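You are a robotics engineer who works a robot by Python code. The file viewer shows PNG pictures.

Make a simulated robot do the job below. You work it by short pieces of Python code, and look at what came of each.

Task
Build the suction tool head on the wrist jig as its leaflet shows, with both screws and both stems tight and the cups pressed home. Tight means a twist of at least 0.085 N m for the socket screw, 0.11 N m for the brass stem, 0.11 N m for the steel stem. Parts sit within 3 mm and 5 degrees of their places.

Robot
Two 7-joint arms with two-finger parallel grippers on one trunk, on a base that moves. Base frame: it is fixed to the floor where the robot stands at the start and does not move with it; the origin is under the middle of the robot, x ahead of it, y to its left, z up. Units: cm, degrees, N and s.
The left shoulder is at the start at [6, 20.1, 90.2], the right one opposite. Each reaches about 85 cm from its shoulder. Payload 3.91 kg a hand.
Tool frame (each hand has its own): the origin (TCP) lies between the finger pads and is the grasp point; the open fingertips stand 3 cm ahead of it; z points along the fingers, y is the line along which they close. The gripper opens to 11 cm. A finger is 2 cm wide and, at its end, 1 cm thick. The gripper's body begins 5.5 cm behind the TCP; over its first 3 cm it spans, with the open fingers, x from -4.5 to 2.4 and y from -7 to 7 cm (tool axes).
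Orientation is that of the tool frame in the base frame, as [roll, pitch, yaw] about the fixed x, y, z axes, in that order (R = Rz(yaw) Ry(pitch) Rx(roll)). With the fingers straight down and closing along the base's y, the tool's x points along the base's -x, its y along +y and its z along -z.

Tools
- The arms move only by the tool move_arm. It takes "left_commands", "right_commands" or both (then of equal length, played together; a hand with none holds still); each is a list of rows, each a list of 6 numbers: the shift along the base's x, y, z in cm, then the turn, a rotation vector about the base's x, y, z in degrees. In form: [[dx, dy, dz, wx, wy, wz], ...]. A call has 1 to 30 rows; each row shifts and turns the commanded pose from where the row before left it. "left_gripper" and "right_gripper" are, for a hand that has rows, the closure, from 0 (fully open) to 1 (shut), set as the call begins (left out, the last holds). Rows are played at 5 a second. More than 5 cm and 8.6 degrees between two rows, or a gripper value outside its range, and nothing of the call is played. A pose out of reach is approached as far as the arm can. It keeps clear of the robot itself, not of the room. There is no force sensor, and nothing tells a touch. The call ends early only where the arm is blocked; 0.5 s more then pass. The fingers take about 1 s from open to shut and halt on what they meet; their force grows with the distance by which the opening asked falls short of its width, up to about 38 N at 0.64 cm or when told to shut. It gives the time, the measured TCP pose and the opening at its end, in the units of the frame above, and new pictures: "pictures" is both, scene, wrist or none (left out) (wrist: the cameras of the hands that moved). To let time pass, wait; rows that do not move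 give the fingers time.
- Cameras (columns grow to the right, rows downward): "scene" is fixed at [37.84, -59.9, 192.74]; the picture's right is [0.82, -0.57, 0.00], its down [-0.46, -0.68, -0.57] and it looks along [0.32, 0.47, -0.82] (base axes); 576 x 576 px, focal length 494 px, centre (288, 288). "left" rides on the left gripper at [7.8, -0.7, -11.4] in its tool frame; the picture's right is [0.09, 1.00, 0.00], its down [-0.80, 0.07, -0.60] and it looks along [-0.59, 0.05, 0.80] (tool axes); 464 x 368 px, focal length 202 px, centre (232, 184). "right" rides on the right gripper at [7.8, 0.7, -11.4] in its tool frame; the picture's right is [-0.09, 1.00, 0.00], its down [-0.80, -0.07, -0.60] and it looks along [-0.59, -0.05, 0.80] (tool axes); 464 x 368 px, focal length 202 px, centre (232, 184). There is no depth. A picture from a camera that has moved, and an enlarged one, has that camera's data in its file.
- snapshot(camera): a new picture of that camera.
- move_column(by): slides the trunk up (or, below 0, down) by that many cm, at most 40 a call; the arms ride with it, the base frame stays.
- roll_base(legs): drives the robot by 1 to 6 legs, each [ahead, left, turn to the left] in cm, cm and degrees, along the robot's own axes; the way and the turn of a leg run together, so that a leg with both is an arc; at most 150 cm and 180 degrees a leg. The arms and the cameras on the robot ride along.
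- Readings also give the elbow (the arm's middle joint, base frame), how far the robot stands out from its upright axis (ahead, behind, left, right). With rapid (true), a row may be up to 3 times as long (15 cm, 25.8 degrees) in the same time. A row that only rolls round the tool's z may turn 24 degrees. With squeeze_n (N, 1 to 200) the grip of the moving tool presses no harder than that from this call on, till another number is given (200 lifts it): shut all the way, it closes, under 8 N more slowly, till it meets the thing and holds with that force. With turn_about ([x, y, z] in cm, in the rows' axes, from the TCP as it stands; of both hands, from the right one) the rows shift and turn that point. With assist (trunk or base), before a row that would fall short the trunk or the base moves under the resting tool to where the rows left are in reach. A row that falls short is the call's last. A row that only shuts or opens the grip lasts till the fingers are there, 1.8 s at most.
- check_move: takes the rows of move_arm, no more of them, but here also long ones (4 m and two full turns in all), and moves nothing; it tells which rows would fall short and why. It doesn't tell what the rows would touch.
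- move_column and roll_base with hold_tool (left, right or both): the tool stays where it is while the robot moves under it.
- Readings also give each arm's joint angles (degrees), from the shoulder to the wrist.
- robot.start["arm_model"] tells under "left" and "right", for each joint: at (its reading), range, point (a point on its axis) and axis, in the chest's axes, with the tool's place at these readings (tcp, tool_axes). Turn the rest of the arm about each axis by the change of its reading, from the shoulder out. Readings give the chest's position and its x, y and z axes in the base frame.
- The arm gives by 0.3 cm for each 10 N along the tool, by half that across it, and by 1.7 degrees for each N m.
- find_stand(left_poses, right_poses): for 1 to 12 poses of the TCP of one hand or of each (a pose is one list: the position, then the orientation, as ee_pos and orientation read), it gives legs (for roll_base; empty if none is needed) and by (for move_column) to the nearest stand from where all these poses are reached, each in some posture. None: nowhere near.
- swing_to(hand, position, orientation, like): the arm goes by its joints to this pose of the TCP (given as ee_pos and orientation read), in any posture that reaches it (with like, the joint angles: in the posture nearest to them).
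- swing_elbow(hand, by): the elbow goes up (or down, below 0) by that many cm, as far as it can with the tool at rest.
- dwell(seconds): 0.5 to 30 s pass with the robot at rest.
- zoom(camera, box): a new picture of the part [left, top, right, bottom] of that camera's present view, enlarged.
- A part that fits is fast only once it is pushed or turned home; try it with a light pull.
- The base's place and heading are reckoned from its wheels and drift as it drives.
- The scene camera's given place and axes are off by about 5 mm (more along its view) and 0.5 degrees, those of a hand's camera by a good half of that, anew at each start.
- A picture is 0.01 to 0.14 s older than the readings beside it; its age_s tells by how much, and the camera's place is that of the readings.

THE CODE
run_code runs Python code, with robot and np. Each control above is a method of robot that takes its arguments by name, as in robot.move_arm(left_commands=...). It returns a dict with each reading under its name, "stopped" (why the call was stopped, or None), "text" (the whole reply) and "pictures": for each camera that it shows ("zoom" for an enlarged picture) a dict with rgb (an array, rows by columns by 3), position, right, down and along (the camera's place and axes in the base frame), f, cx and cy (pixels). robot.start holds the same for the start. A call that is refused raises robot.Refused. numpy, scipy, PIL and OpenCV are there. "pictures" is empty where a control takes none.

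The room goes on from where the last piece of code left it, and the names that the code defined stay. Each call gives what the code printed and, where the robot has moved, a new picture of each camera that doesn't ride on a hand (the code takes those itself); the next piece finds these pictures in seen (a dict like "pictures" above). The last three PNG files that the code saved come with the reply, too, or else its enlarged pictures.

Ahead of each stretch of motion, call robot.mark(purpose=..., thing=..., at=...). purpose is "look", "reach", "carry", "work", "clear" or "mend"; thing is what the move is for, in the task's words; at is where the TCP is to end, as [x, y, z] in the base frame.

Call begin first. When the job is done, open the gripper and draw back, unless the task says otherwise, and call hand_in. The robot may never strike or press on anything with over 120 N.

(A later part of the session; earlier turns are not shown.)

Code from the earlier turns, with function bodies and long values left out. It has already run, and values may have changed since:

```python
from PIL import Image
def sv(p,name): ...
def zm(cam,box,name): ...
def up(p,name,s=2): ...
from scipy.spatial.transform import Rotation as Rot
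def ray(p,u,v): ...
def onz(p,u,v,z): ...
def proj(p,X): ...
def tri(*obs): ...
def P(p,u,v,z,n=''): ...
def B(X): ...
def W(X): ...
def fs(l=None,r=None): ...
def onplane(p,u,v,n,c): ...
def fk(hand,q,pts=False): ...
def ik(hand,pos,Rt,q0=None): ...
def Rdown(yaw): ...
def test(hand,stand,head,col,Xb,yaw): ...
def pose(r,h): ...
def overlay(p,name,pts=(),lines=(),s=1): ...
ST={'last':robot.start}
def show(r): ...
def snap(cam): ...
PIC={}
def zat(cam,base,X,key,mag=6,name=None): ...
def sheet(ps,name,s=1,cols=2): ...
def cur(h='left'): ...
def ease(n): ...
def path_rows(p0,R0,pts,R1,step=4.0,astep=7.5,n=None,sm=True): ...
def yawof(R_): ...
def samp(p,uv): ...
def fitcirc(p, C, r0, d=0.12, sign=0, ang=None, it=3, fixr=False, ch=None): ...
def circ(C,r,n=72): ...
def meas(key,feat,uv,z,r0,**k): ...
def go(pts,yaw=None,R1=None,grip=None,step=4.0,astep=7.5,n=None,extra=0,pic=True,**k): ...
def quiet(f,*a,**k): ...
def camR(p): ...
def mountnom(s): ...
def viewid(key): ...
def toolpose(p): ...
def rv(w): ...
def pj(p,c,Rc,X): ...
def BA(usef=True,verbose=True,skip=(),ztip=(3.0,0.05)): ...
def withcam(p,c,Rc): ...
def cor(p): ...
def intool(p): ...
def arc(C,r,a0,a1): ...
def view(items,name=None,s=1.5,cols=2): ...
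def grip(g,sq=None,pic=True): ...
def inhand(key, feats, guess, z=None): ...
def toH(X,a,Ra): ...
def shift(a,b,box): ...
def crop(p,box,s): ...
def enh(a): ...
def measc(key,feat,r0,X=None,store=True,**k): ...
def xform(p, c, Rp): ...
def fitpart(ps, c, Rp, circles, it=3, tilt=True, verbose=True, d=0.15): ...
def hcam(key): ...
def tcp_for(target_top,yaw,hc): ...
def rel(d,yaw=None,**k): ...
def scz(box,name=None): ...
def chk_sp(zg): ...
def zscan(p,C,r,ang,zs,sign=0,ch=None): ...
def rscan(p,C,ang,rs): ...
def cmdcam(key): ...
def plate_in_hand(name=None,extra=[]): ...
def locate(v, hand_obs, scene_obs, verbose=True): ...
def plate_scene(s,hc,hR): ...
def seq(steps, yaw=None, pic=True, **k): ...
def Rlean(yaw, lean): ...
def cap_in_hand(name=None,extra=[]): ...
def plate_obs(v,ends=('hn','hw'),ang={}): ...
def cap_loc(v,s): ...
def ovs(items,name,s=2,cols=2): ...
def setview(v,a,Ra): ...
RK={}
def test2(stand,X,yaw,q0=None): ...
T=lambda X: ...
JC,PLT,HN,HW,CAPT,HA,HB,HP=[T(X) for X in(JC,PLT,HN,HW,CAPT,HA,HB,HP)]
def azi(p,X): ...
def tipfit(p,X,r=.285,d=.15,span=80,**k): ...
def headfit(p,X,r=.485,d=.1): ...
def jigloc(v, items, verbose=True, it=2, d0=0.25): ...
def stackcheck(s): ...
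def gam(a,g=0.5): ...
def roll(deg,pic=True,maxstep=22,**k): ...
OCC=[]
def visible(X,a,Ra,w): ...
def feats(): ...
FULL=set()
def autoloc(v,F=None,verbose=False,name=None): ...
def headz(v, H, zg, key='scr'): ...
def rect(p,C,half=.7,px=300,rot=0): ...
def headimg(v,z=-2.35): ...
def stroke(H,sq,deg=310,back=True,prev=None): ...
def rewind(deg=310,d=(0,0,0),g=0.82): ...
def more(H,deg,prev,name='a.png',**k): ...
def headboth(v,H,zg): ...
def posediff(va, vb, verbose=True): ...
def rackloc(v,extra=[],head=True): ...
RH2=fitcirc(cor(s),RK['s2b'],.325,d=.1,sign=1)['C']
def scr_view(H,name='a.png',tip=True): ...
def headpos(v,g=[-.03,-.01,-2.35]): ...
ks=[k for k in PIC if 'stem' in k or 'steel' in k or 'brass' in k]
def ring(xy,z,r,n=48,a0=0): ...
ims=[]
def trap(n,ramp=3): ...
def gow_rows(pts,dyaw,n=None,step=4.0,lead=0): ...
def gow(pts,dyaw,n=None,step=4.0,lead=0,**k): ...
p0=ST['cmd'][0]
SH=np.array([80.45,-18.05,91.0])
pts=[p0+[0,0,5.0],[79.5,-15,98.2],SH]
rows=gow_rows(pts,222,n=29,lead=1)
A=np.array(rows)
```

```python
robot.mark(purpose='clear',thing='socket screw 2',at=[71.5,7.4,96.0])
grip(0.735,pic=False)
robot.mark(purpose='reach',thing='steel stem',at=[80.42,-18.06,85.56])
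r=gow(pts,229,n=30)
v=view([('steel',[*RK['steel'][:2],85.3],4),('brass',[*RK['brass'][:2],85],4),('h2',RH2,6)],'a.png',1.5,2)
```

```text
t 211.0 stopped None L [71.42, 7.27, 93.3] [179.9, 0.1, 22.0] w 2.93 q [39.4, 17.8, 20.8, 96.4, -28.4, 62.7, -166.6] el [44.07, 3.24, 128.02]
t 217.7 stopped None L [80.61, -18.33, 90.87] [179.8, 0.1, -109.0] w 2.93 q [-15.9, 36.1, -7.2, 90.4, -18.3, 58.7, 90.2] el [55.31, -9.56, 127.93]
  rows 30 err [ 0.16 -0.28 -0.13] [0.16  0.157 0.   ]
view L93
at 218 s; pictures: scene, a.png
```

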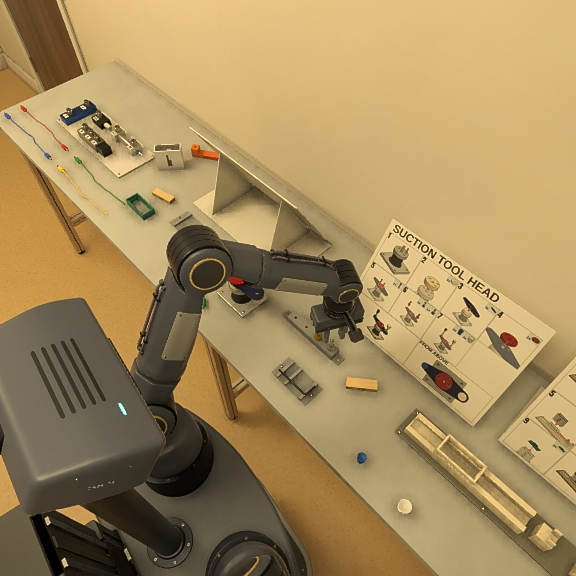

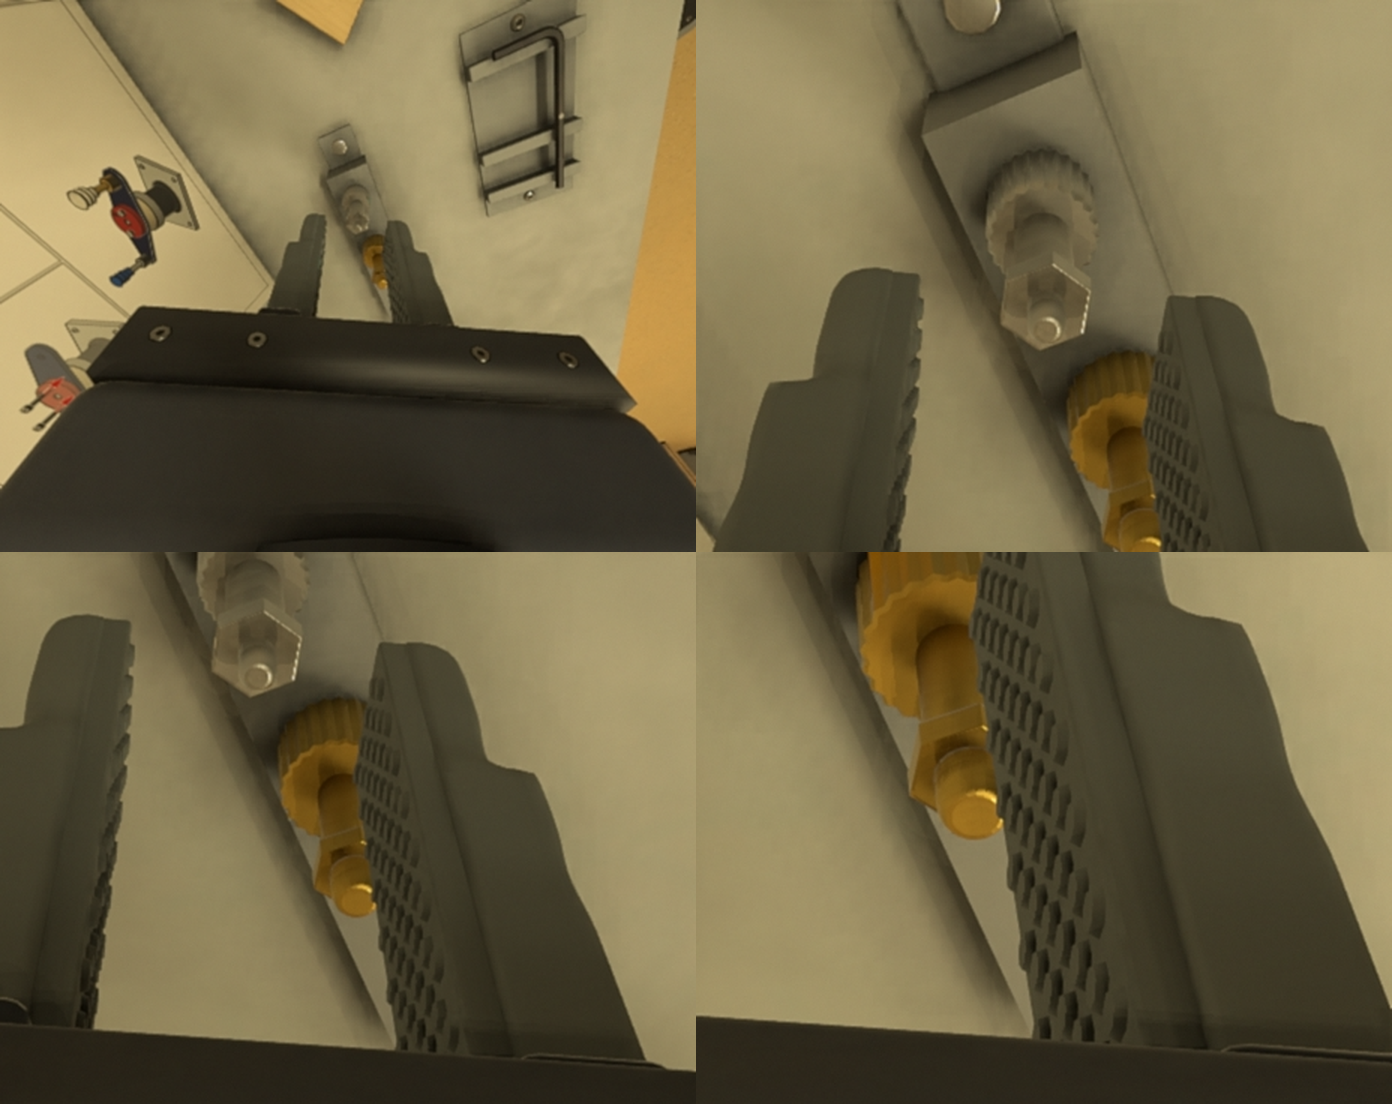

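```python
cb=cor(v+'full');TS=np.array([80.41,-18.07,86.87]);
for k in ['L72stems','L74stems']:
    f=fitcirc(cor(k),RK['brass'],.27,d=.1,sign=-1);print(k,f['C'],f['r'],f['n'],f['sd'])
TB=f['C'].copy()
zat('left',cb,TS,v+'ts',6);zat('left',cb,TB,v+'tb',6)
fs=fitcirc(cor(v+'ts'),TS,.15,d=.12,sign=-1);fb=fitcirc(cor(v+'tb'),TB,.27,d=.12,sign=-1)
print(fs['C'],fs['r'],fs['n'],fb['C'],fb['r'],fb['n'])
ovs([(cor(v+'ts'),list(fs['E']),[ring(TS,83.76,.9),ring(TS,82.36,.9),ring(TS,86.87,.15)]),(cor(v+'tb'),list(fb['E']),[ring(TB,83.76,1.08),ring(TB,82.36,1.08),ring(TB,86.87,.27)])],'a.png',2,2)
```

```text
L72stems [ 79.762 -13.859  86.878] 0.27759936964777954 72 0.007072000126630744
L74stems [ 79.752 -13.849  86.878] 0.2775067613293451 72 0.0073251449783142296
[ 80.403 -17.996  86.87 ] 0.17232486967378013 56 [ 79.752 -13.792  86.878] 0.29322466071198827 46
at 218 s; pictures: a.png
```

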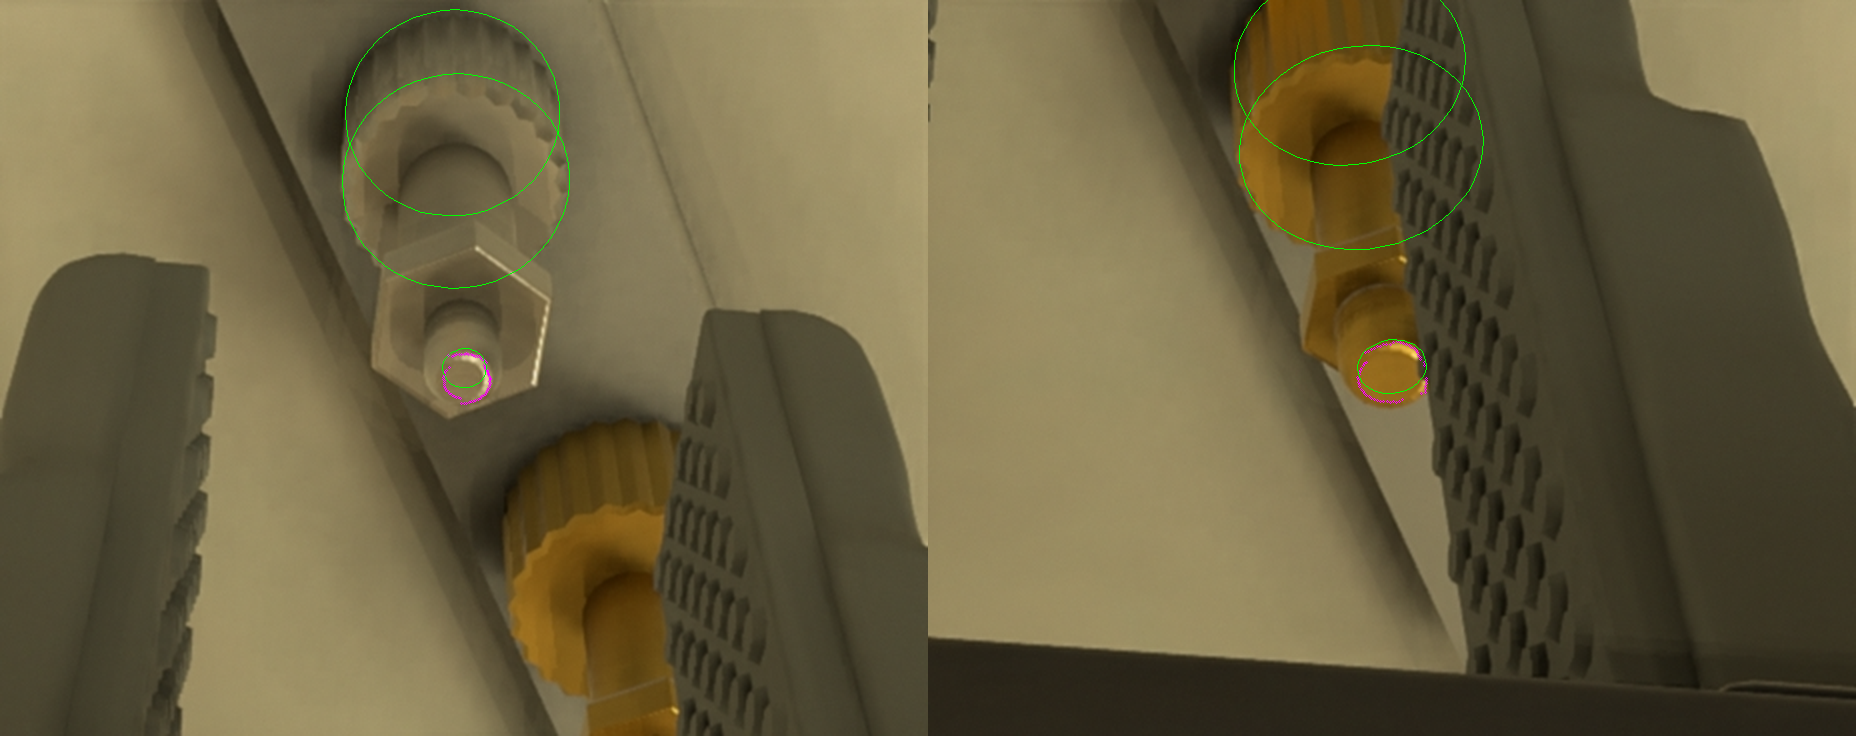

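```python
r=go([80.38,-17.96,85.68],step=1.8)
v=view([('ts',TS,6),('kn',[*TS[:2],83.5],6)],'a.png',1.5,3)
q=hcam(v+'ts');cb=cor(v+'full');a,Ra=toolpose(PIC[v+'full']);g=toH(TS,a,Ra);print(g)
fs=fitcirc(q,g,.15,d=.14,sign=-1);print(fs['C'],fs['r'],fs['n'])
ovs([(q,list(fs['E']),[ring(fs['C'],g[2]-2.92,.9),ring(fs['C'],g[2]-4.51,.9),ring(fs['C'],g[2],.15)]),(hcam(v+'kn'),[],[ring(fs['C'],g[2]-2.92,.9),ring(fs['C'],g[2]-4.51,.9)])],'b.png',2,2)
```

```text
t 219.1 stopped None L [80.38, -17.9, 85.74] [179.8, 0.1, -109.0] w 2.93 q [-14.0, 40.6, -8.3, 93.4, -19.0, 50.7, 90.2] el [57.67, -10.14, 126.07]
  rows 5 err [0.   0.06 0.06] [0.16  0.157 0.   ]
view L94
[-0.019 -0.015  1.199]
[-0.06  -0.116  1.199] 0.21048170907314162 43
at 219 s; pictures: scene, b.png
```

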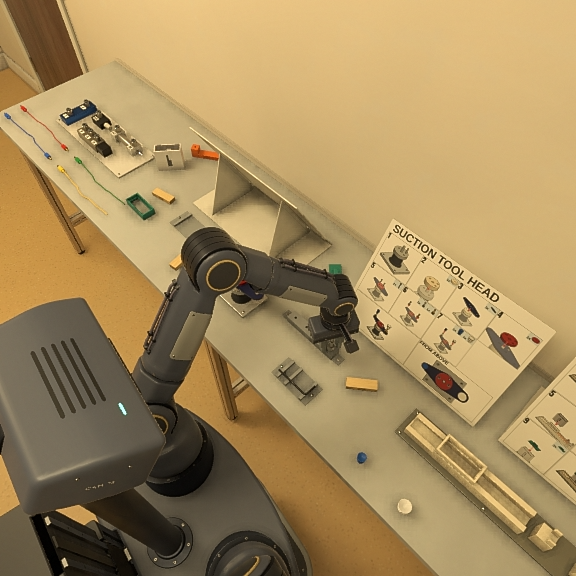

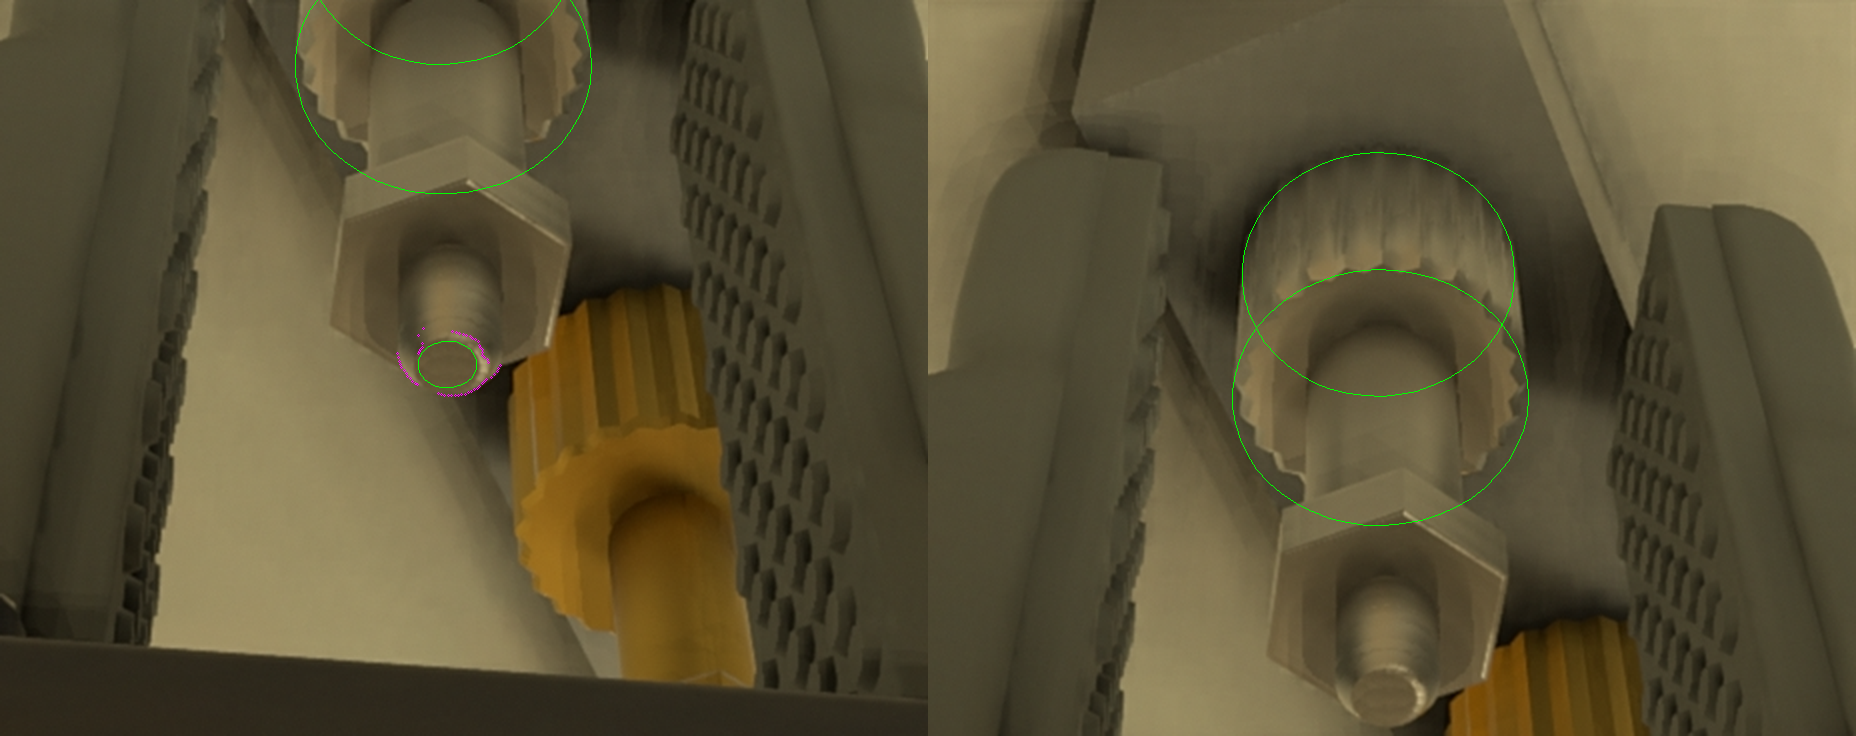

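```python
r=rel([0.08,-0.08,-0.08],n=1,pic=False)
r=grip(1.0,12)
v=view([('ts',TS,6),('kn',[*TS[:2],83.5],6)])
q=hcam(v+'ts');a,Ra=toolpose(PIC[v+'full']);g=toH(TS,a,Ra);print(g)
fs=fitcirc(q,g,.15,d=.14,sign=-1);print(fs['C'],fs['r'],fs['n'])
ovs([(q,list(fs['E']),[ring(fs['C'],g[2]-3.01,.9),ring(fs['C'],g[2]-4.51,.9),ring(fs['C'],g[2],.15)]),(hcam(v+'kn'),[],[ring(fs['C'],g[2]-3.01,.9),ring(fs['C'],g[2]-4.51,.9)])],'b.png',2,2)
```

```text
t 219.6 stopped None L [80.45, -18.09, 85.67] [179.8, 0.1, -109.1] w 2.93 q [-14.2, 40.8, -8.3, 93.1, -18.9, 50.9, 90.3] el [57.68, -9.99, 126.21]
  rows 1 err [-0.01 -0.05  0.07] [ 0.16   0.156 -0.1  ]
t 221.2 stopped None L [80.46, -18.06, 85.66] [179.8, 0.0, -109.0] w 1.68 q [-14.1, 40.8, -8.3, 93.1, -18.9, 50.8, 90.3] el [57.54, -10.1, 126.02]
view L95
[0.069 0.128 1.159]
[0.088 0.02  1.159] 0.20242274376244745 47
at 221 s; pictures: scene, b.png
```

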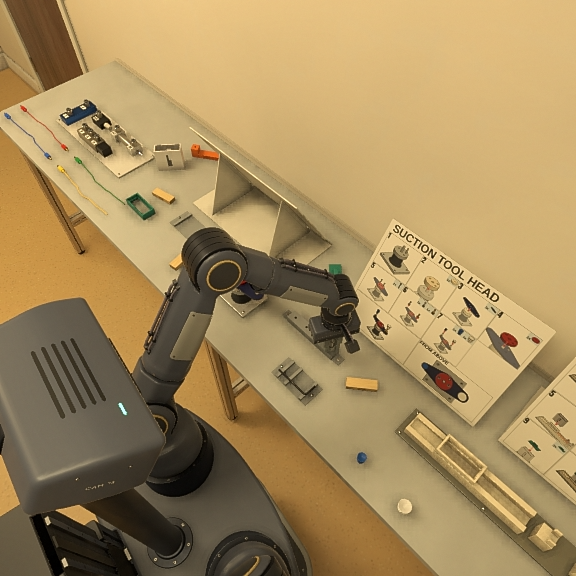

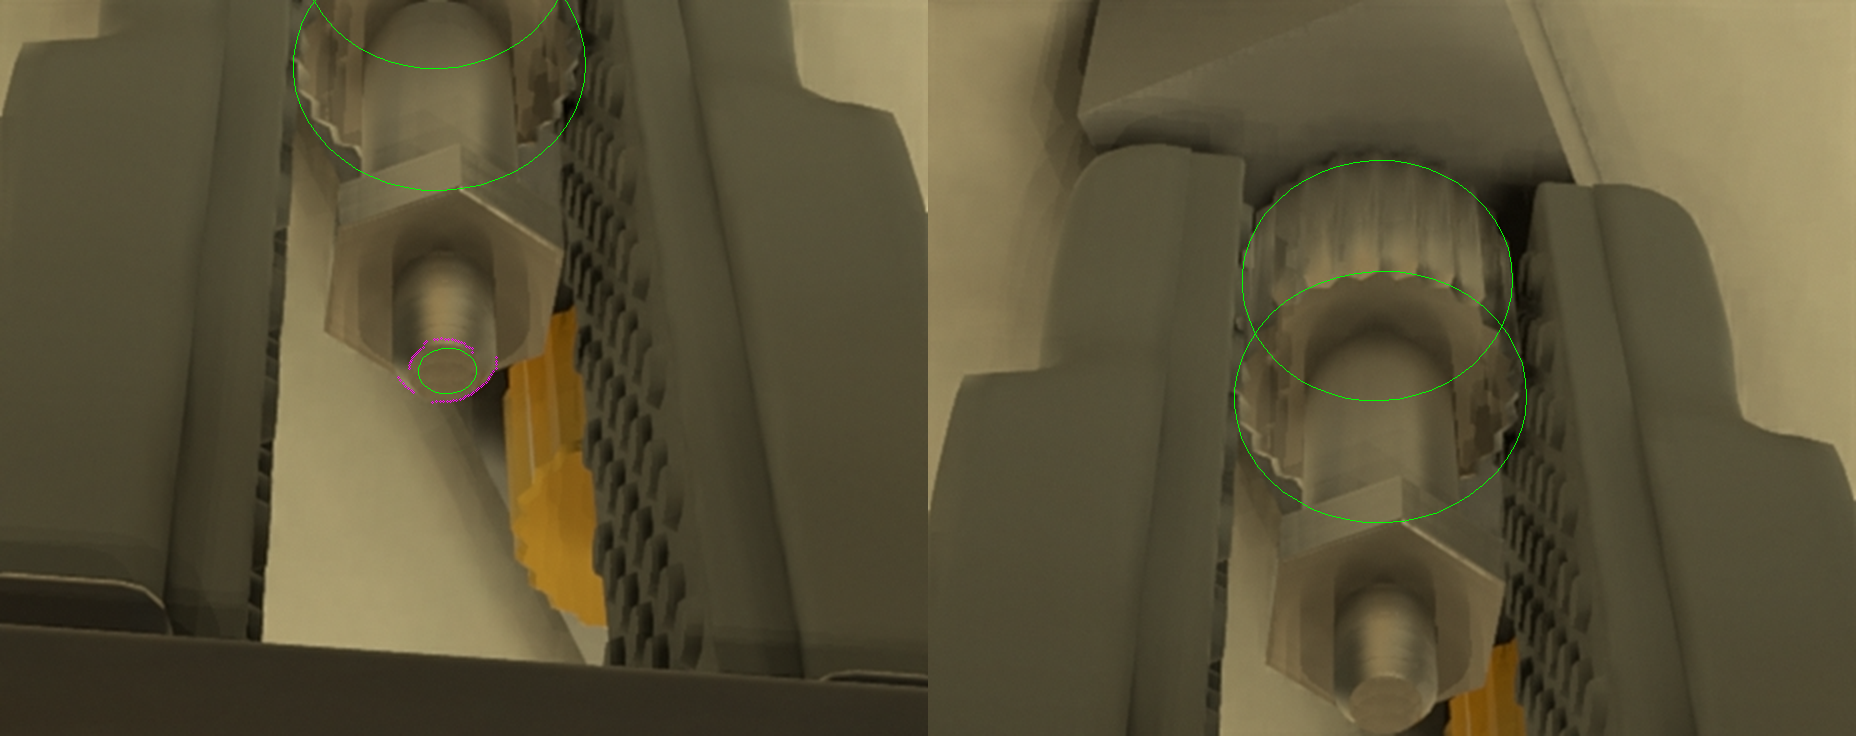

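```python
VS0=v
robot.mark(purpose='carry',thing='steel stem',at=[70.1,16.23,93.0])
r=rel([0,0,3.2],step=1.0)
a,Ra=toolpose(ST['pic']) if 'rd' in ST['pic'] else cur()
v=view([('ts',ST['cmd'][0]+[0,0,1.2],6),('kn',ST['cmd'][0]+[0,0,-3],6)])
s=scz([300,300,364,364],'t.png')
sheet([PIC[v+'ts'],PIC[v+'kn']],'a.png',2,2)
```

```text
t 222.5 stopped None L [80.41, -18.02, 88.73] [179.9, 0.0, -109.1] w 1.71 q [-15.3, 37.6, -8.1, 92.0, -18.3, 55.3, 89.8] el [55.86, -9.72, 127.36]
  rows 5 err [-0.05  0.02 -0.07] [ 0.033  0.095 -0.1  ]
view L96
at 223 s; pictures: scene, t.png, a.png
```

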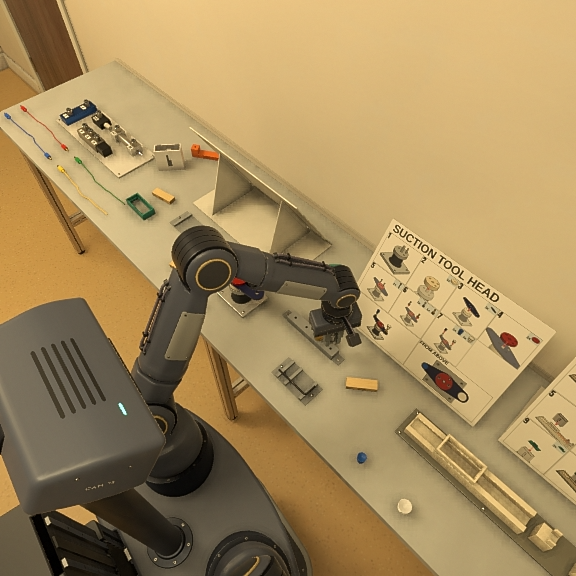

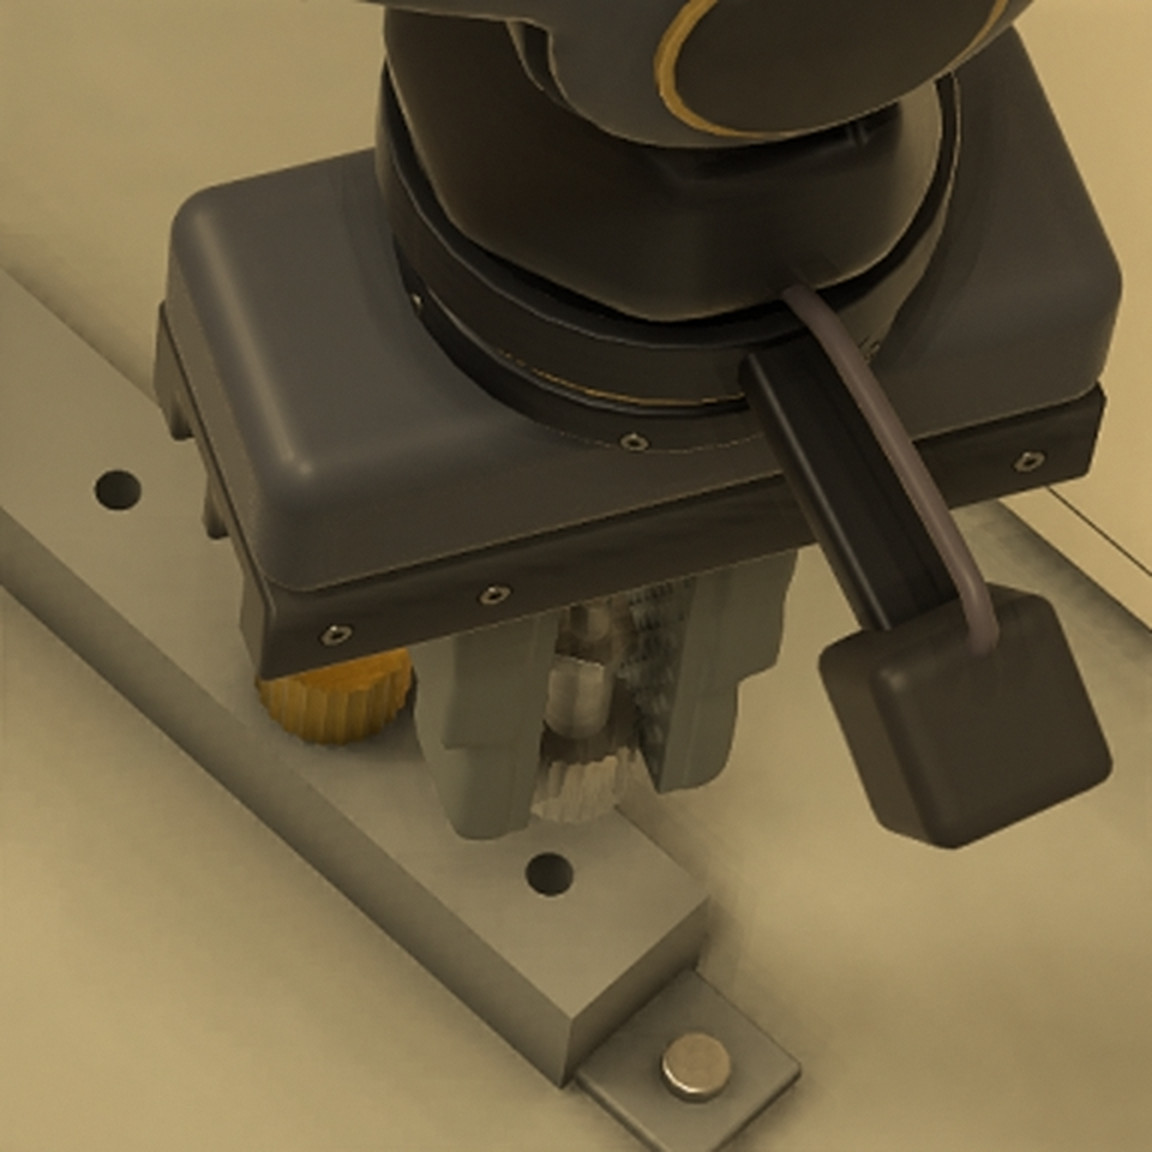

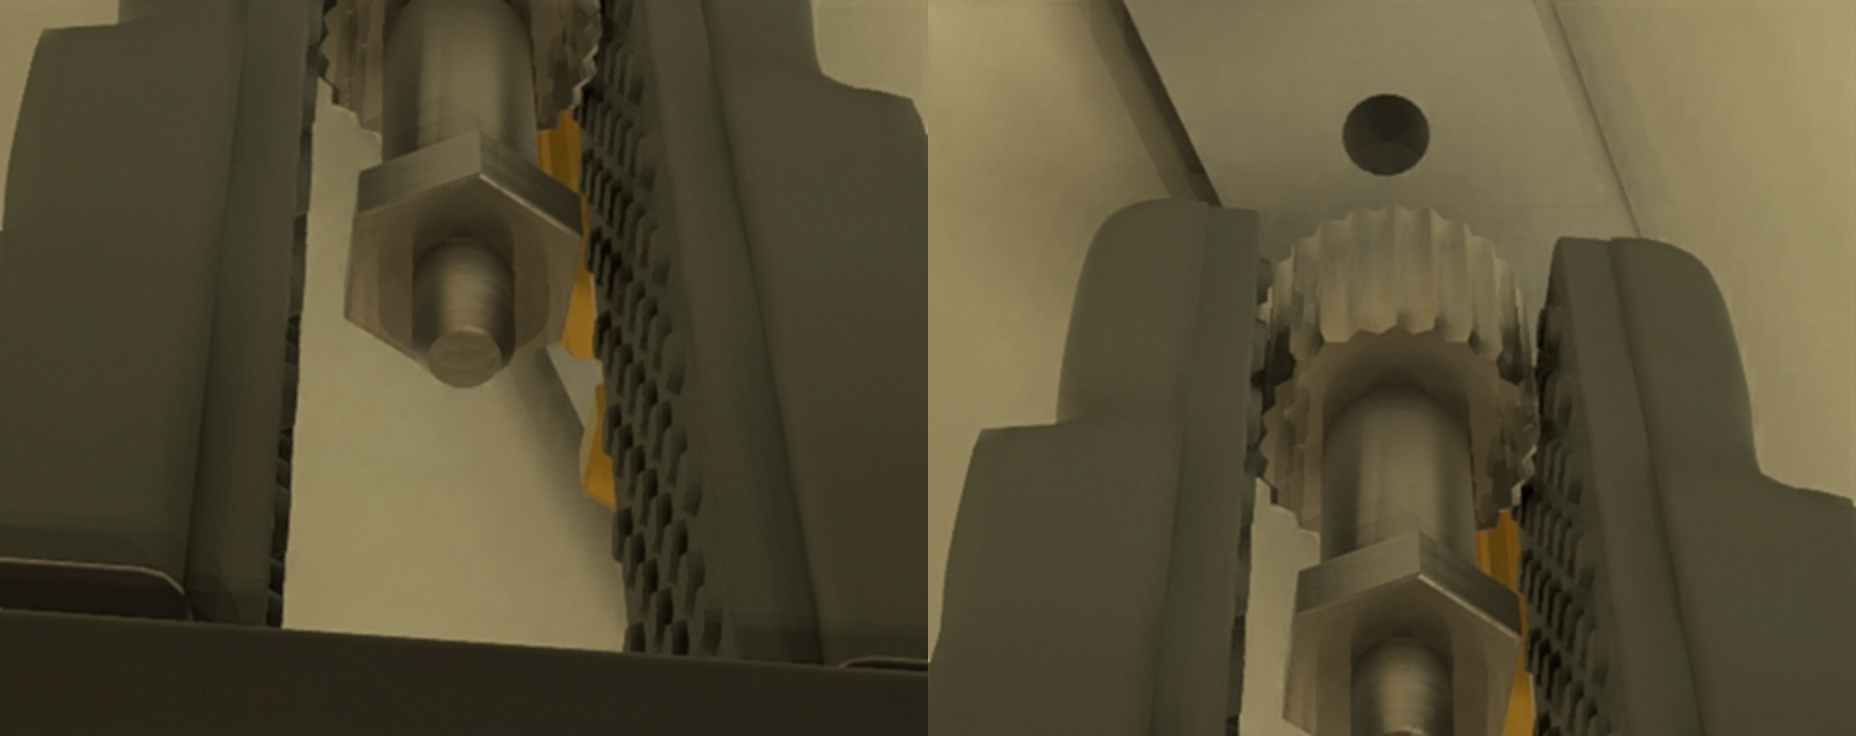

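```python
RH3=np.array([80.45,-18.04,82.36])
zat('left',cor(v+'full'),RH3,v+'h3',6)
p=cor(v+'h3');f=fitcirc(p,RH3,.33,d=.2,sign=1);print(f['C'],f['r'],f['n'],f['sd'])
a0=azi(p,f['C']);print('az',a0)
print(zscan(p,f['C'],f['r'],a0+180+np.arange(-30,31,3),np.linspace(80.5,82.2,171)))
u,w=f['uv'].astype(int)
im=PIC[v+'h3']['rgb'][w-30:w+30,u-30:u+30].astype(float);im=np.clip((im-20)*3.5,0,255).astype(np.uint8)
Image.fromarray(im).resize((720,720),Image.BICUBIC).save('a.png')
q=hcam(v+'kn')
def stem_lines(C,rk,zb,C2=None):
    C2=C if C2 is None else C2
    at=lambda h:np.array(C[:2])+(np.array(C2[:2])-np.array(C[:2]))*h/4.51
    return [ring(at(0),zb,rk),ring(at(1.5),zb+1.5,rk),ring(at(1.5),zb+1.5,.45),ring(at(4.51),zb+4.51,.16),ring(at(3.85),zb+3.85,.25)]
ovs([(q,[],stem_lines([.03,.01],.9,-3.27)),(hcam(v+'ts'),[],stem_lines([.03,.01],.9,-3.27))],'b.png',2,2)
```

```text
[ 80.437 -18.144  82.36 ] 0.33064250220324315 72 0.0001688579409633595
az -101.77621014007408
[(82.08, 0.0), (81.11, 0.0), (81.02, 0.0)]
at 223 s; pictures: a.png, b.png
```

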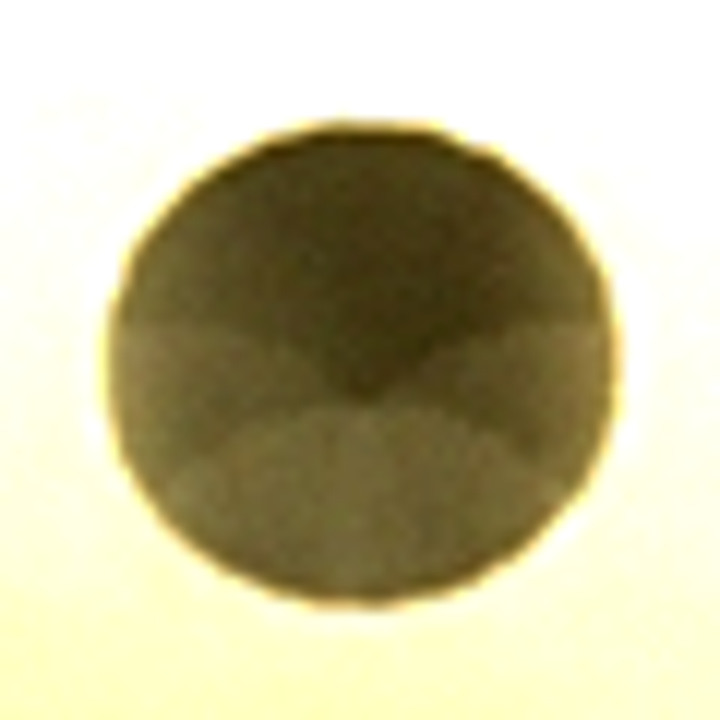

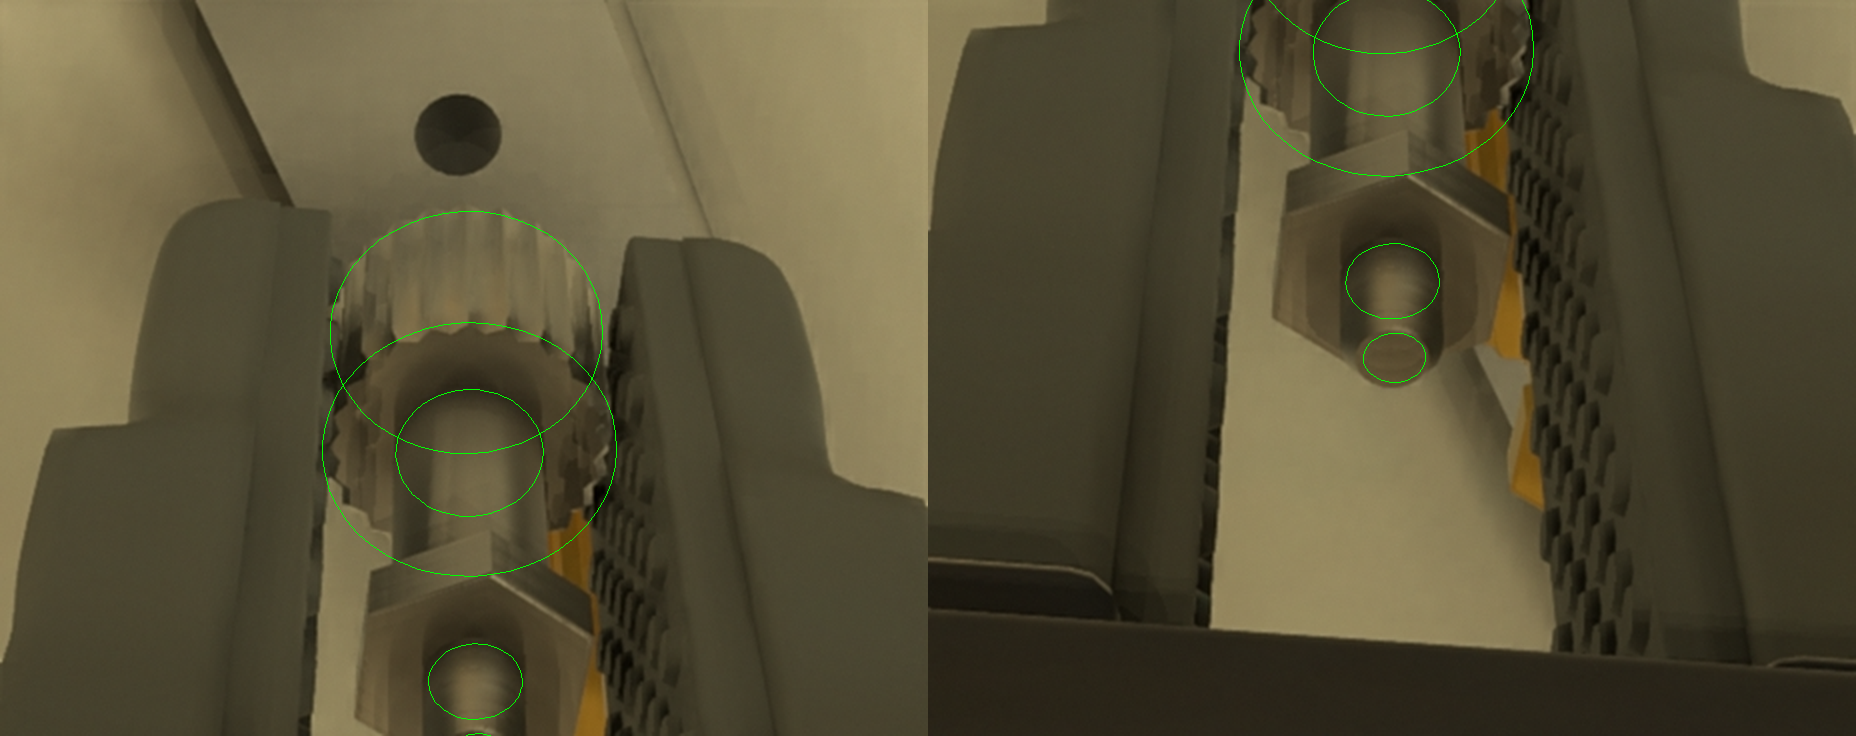

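```python
p0=ST['cmd'][0]
pts=[[80.2,-17.5,98.0],[71.0,13.0,99.0],[HN[0]-.02,HN[1],94.9]]
rows=gow_rows(pts,115,step=3.2);A=np.array(rows);print(len(rows));print(np.c_[p0+np.cumsum(A[:,:3],0),A[:,5]].round(1))
c=robot.check_move(left_commands=rows+[[0,0,-2.3,0,0,0],[0,0,0,0,0,-110],[0,0,0,0,0,-110],[0,0,0,0,0,-110]]);print(c['text'][:600])
```

```text
17
[[ 80.4 -18.   89.5   1.9]
 [ 80.4 -17.9  91.7   4.5]
 [ 80.2 -17.3  94.4   7.2]
 [ 79.5 -15.3  96.3   8. ]
 [ 78.8 -12.7  97.3   8. ]
 [ 78.  -10.   97.8   8. ]
 [ 77.1  -7.3  98.2   8. ]
 [ 76.3  -4.6  98.4   8. ]
 [ 75.5  -1.8  98.5   8. ]
 [ 74.6   0.9  98.6   8. ]
 [ 73.8   3.6  98.6   8. ]
 [ 73.    6.4  98.6   8. ]
 [ 72.2   9.1  98.4   8. ]
 [ 71.4  11.8  98.    8. ]
 [ 70.6  14.4  97.    7.2]
 [ 70.2  15.8  95.5   4.5]
 [ 70.1  16.2  94.9   1.9]]
every row is in reach
at 223 s; pictures: scene
```

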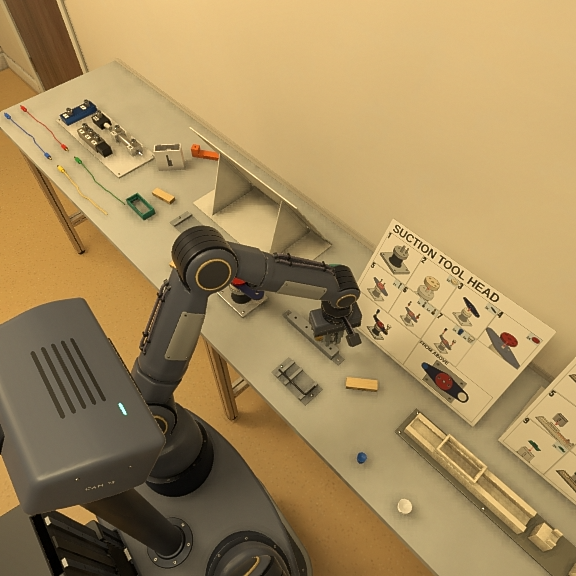

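```python
r=gow(pts,115,step=3.2)
def stem_view(H,name='a.png',C=(0.01,.01),zb=-3.27,rk=.9,ver=True):
    c=ST['cmd'][0]
    v=view([('kn',c+[0,0,-3.3],6),('ts',c+[0,0,.6],6)])
    a,Ra=autoloc(v,verbose=ver)
    B=a+Ra@Rdown(0).T@np.array([C[0],C[1],zb]);print('tool-hole',a-H,'knurl bottom-hole',B-H,'tilt',np.degrees(Rot.from_matrix(Ra@ST['cmd'][1].T).as_rotvec()))
    Hh=toH(H,a,Ra)
    ovs([(hcam(v+'kn'),[],stem_lines(C,rk,zb)[:3]+[ring(Hh,Hh[2],.32)]),(hcam(v+'ts'),[],stem_lines(C,rk,zb))],name,2,2)
    return v,B
v,B=stem_view(HN)
```

```text
t 227.0 stopped None L [70.03, 15.92, 94.95] [179.9, 0.2, 6.1] w 1.71 q [4.1, 22.2, -39.9, 85.6, -1.4, 63.9, 145.5] el [48.75, -1.98, 129.29]
  rows 17 err [-0.065 -0.31   0.05 ] [-0.121  0.188  0.1  ]
view L97
c [-0.005  0.002  0.   ] 72 72 0.008
p [-0.001 -0.003  0.   ] 72 72 0.019
rim [0.003 0.008 0.   ] 110 113 0.01
hn [ 0.018 -0.003  0.   ] 55 72 0.004
hw [0.008 0.002 0.   ] 58 72 0.008
tool [70.093 15.917 94.91 ] -cmd [-0.002 -0.313  0.01 ] res [ 0.9 -0.1  0.4  0.1  0.   0.6  0.3 -0.5 -0.  -0.4  0.3 -0.  -0.4  0.6 -0.   0.2]
tool-hole [-0.022 -0.313  5.66 ] knurl bottom-hole [-0.037 -0.324  2.39 ] tilt [-0.01   0.112  0.161]
at 227 s; pictures: scene, a.png
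```

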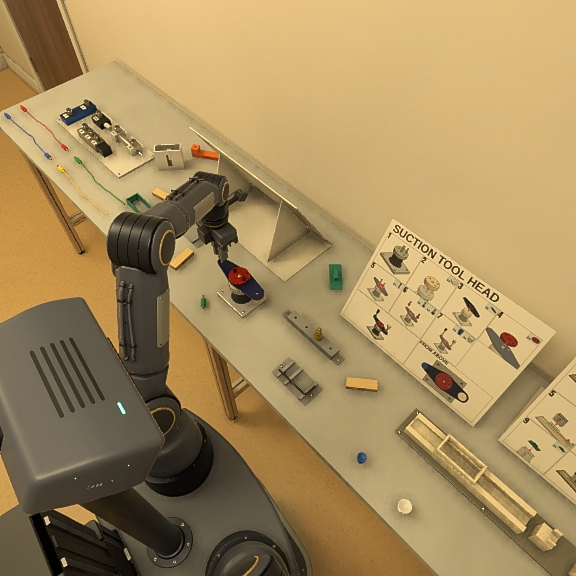

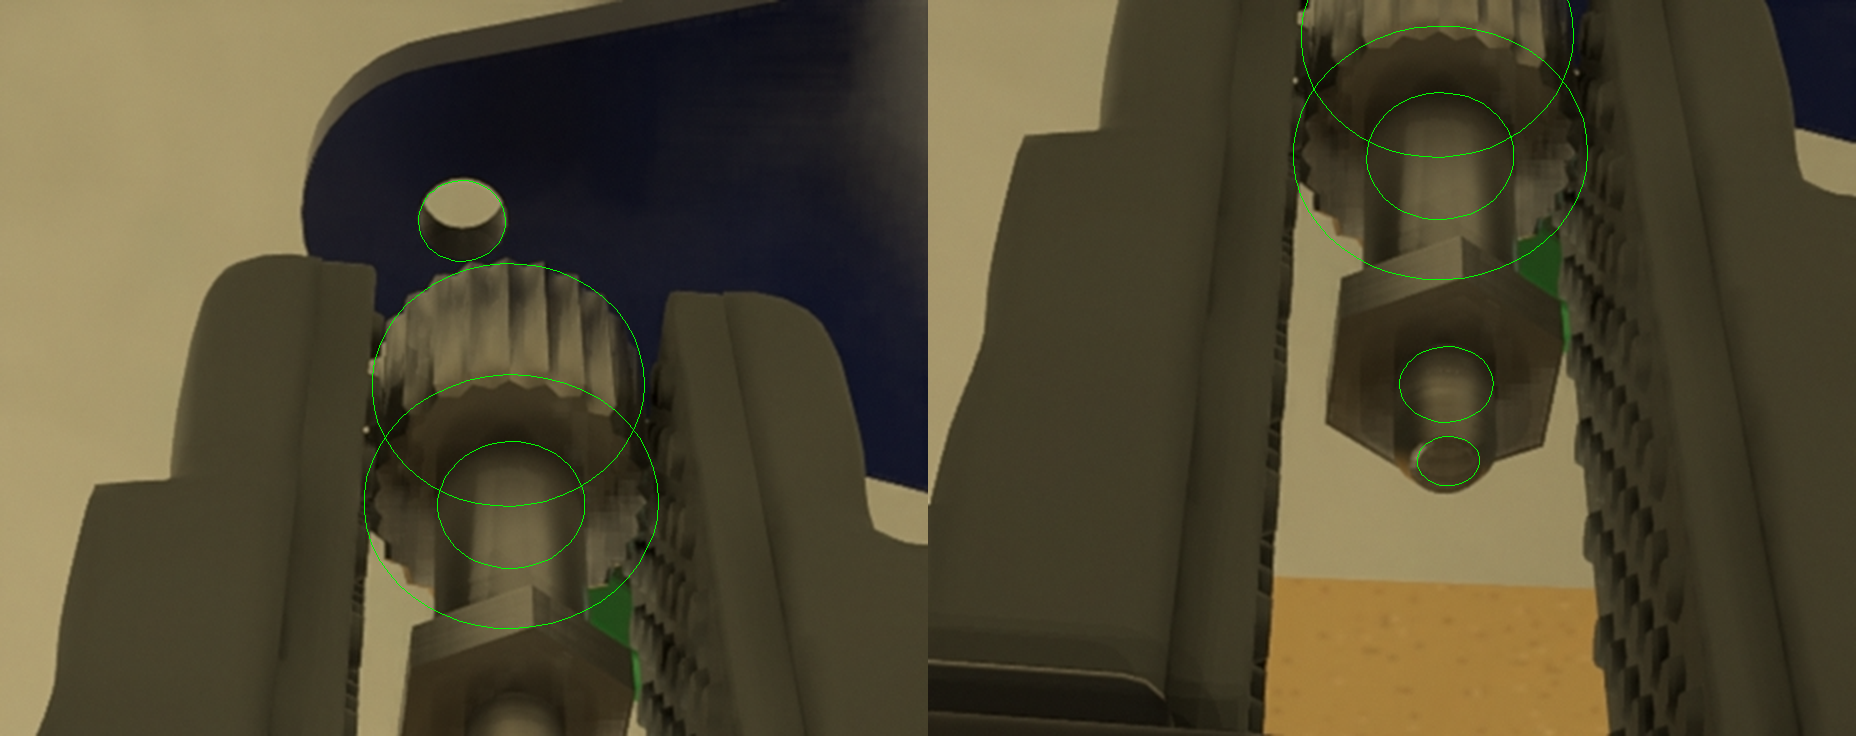

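```python
HN=HN+[.012,0,0]
r=rel([0.04,0.14,-1.2],n=3)
v,B=stem_view(HN)
```

```text
t 228.0 stopped None L [70.17, 16.2, 93.64] [179.9, 0.2, 6.1] w 1.71 q [5.2, 23.6, -39.6, 86.0, -0.4, 62.2, 144.7] el [49.53, -1.84, 129.03]
  rows 3 err [ 0.035 -0.17  -0.06 ] [-0.121  0.188  0.1  ]
view L98
c [0.003 0.007 0.   ] 72 72 0.009
p [-0.009 -0.005  0.   ] 65 72 0.014
rim [0.009 0.011 0.   ] 110 113 0.01
hn [-0.007  0.048  0.   ] 33 72 0.018
hw [ 0.007 -0.001  0.   ] 63 72 0.008
tool [70.252 16.129 93.665] -cmd [ 0.118 -0.241 -0.035] res [ 0.3 -0.9  0.2 -0.1  0.1 -0.3  0.3  0.2  0.  -0.6  0.2  0.3 -0.3  0.3]
tool-hole [ 0.126 -0.101  4.415] knurl bottom-hole [ 0.111 -0.114  1.145] tilt [-0.036  0.111  0.069]
at 228 s; pictures: scene, a.png
```

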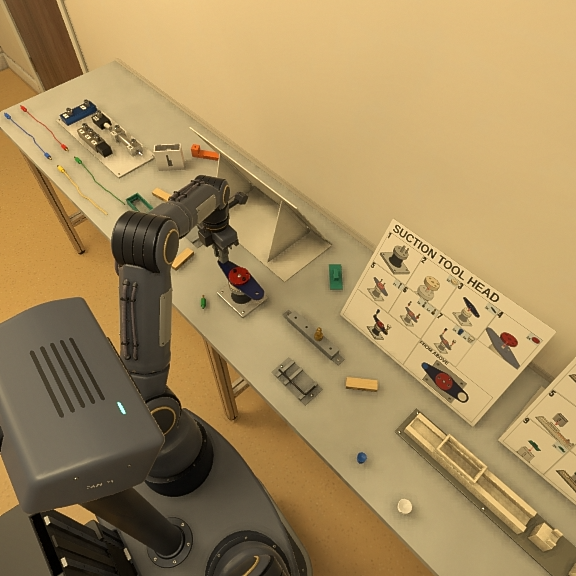

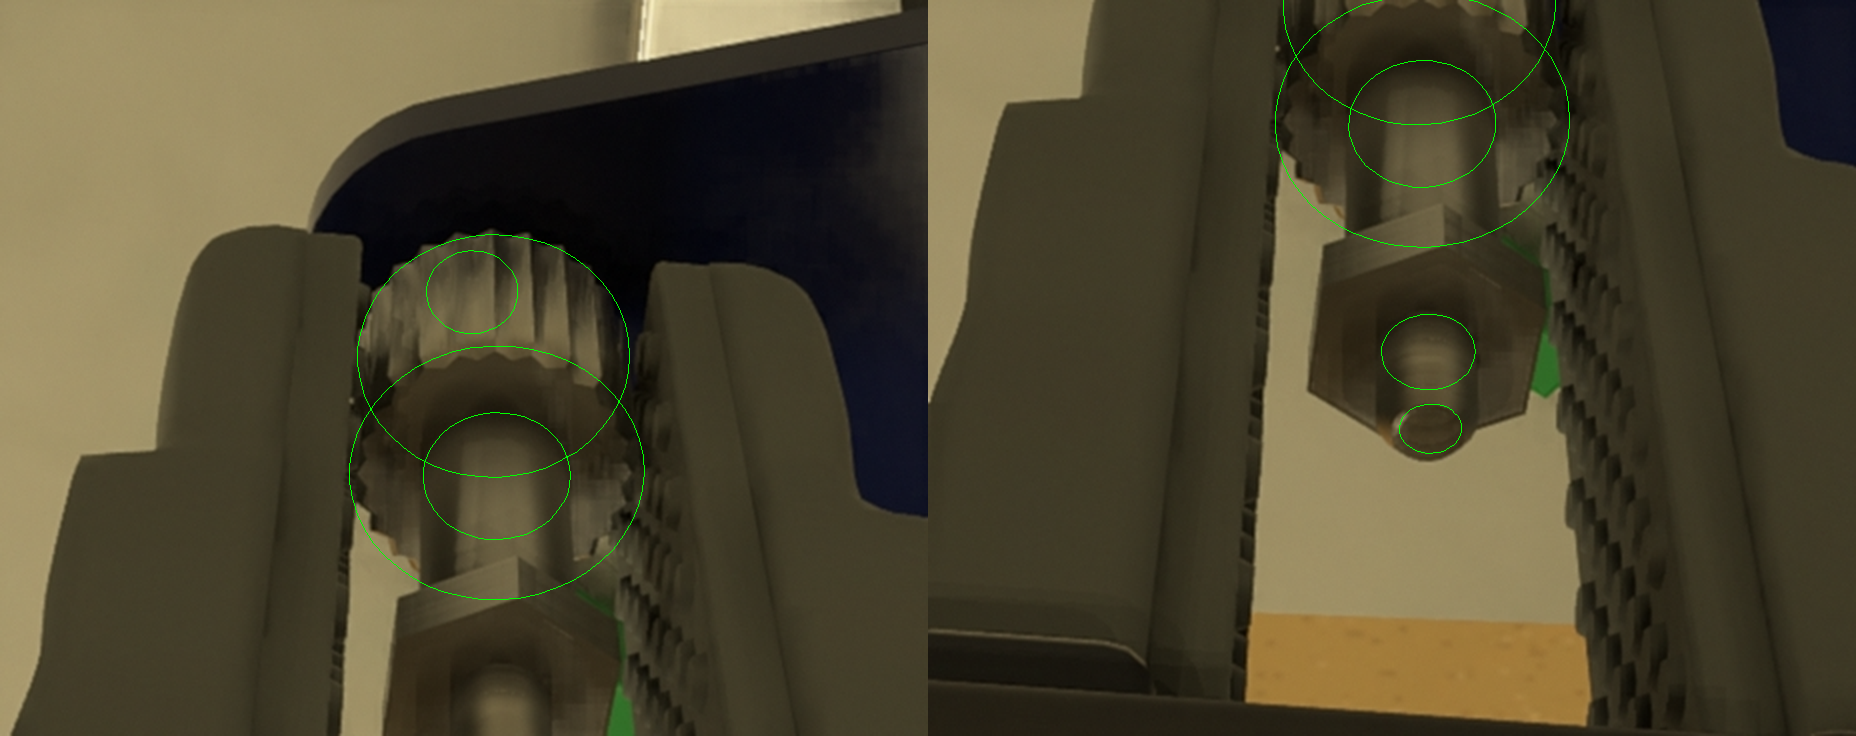

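```python
FULL.add('n')
r=rel([-0.09,0.08,-0.33],n=2)
v,B=stem_view(HN)
s=scz([200,225,264,289],'t.png')
```

```text
t 228.7 stopped None L [70.03, 16.44, 93.21] [179.9, 0.2, 6.1] w 1.71 q [5.5, 23.6, -39.6, 86.3, -0.3, 61.7, 144.3] el [49.53, -2.01, 129.05]
  rows 2 err [-0.015 -0.01  -0.16 ] [-0.121  0.188  0.1  ]
view L99
c [0.005 0.007 0.   ] 72 72 0.008
p [-0.01  -0.006  0.   ] 61 72 0.014
rim [0.011 0.011 0.   ] 110 113 0.01
hw [0.006 0.002 0.   ] 62 72 0.008
tool [70.075 16.233 93.379] -cmd [ 0.031 -0.217  0.009] res [ 0.1 -1.2  0.9 -0.3  0.1 -0.2  0.3  0.3 -0.  -0.7  0.2  0.4 -0.1  0.3]
tool-hole [-0.051  0.003  4.129] knurl bottom-hole [-0.066 -0.011  0.859] tilt [-0.04   0.101  0.071]
at 229 s; pictures: scene, a.png, t.png
```

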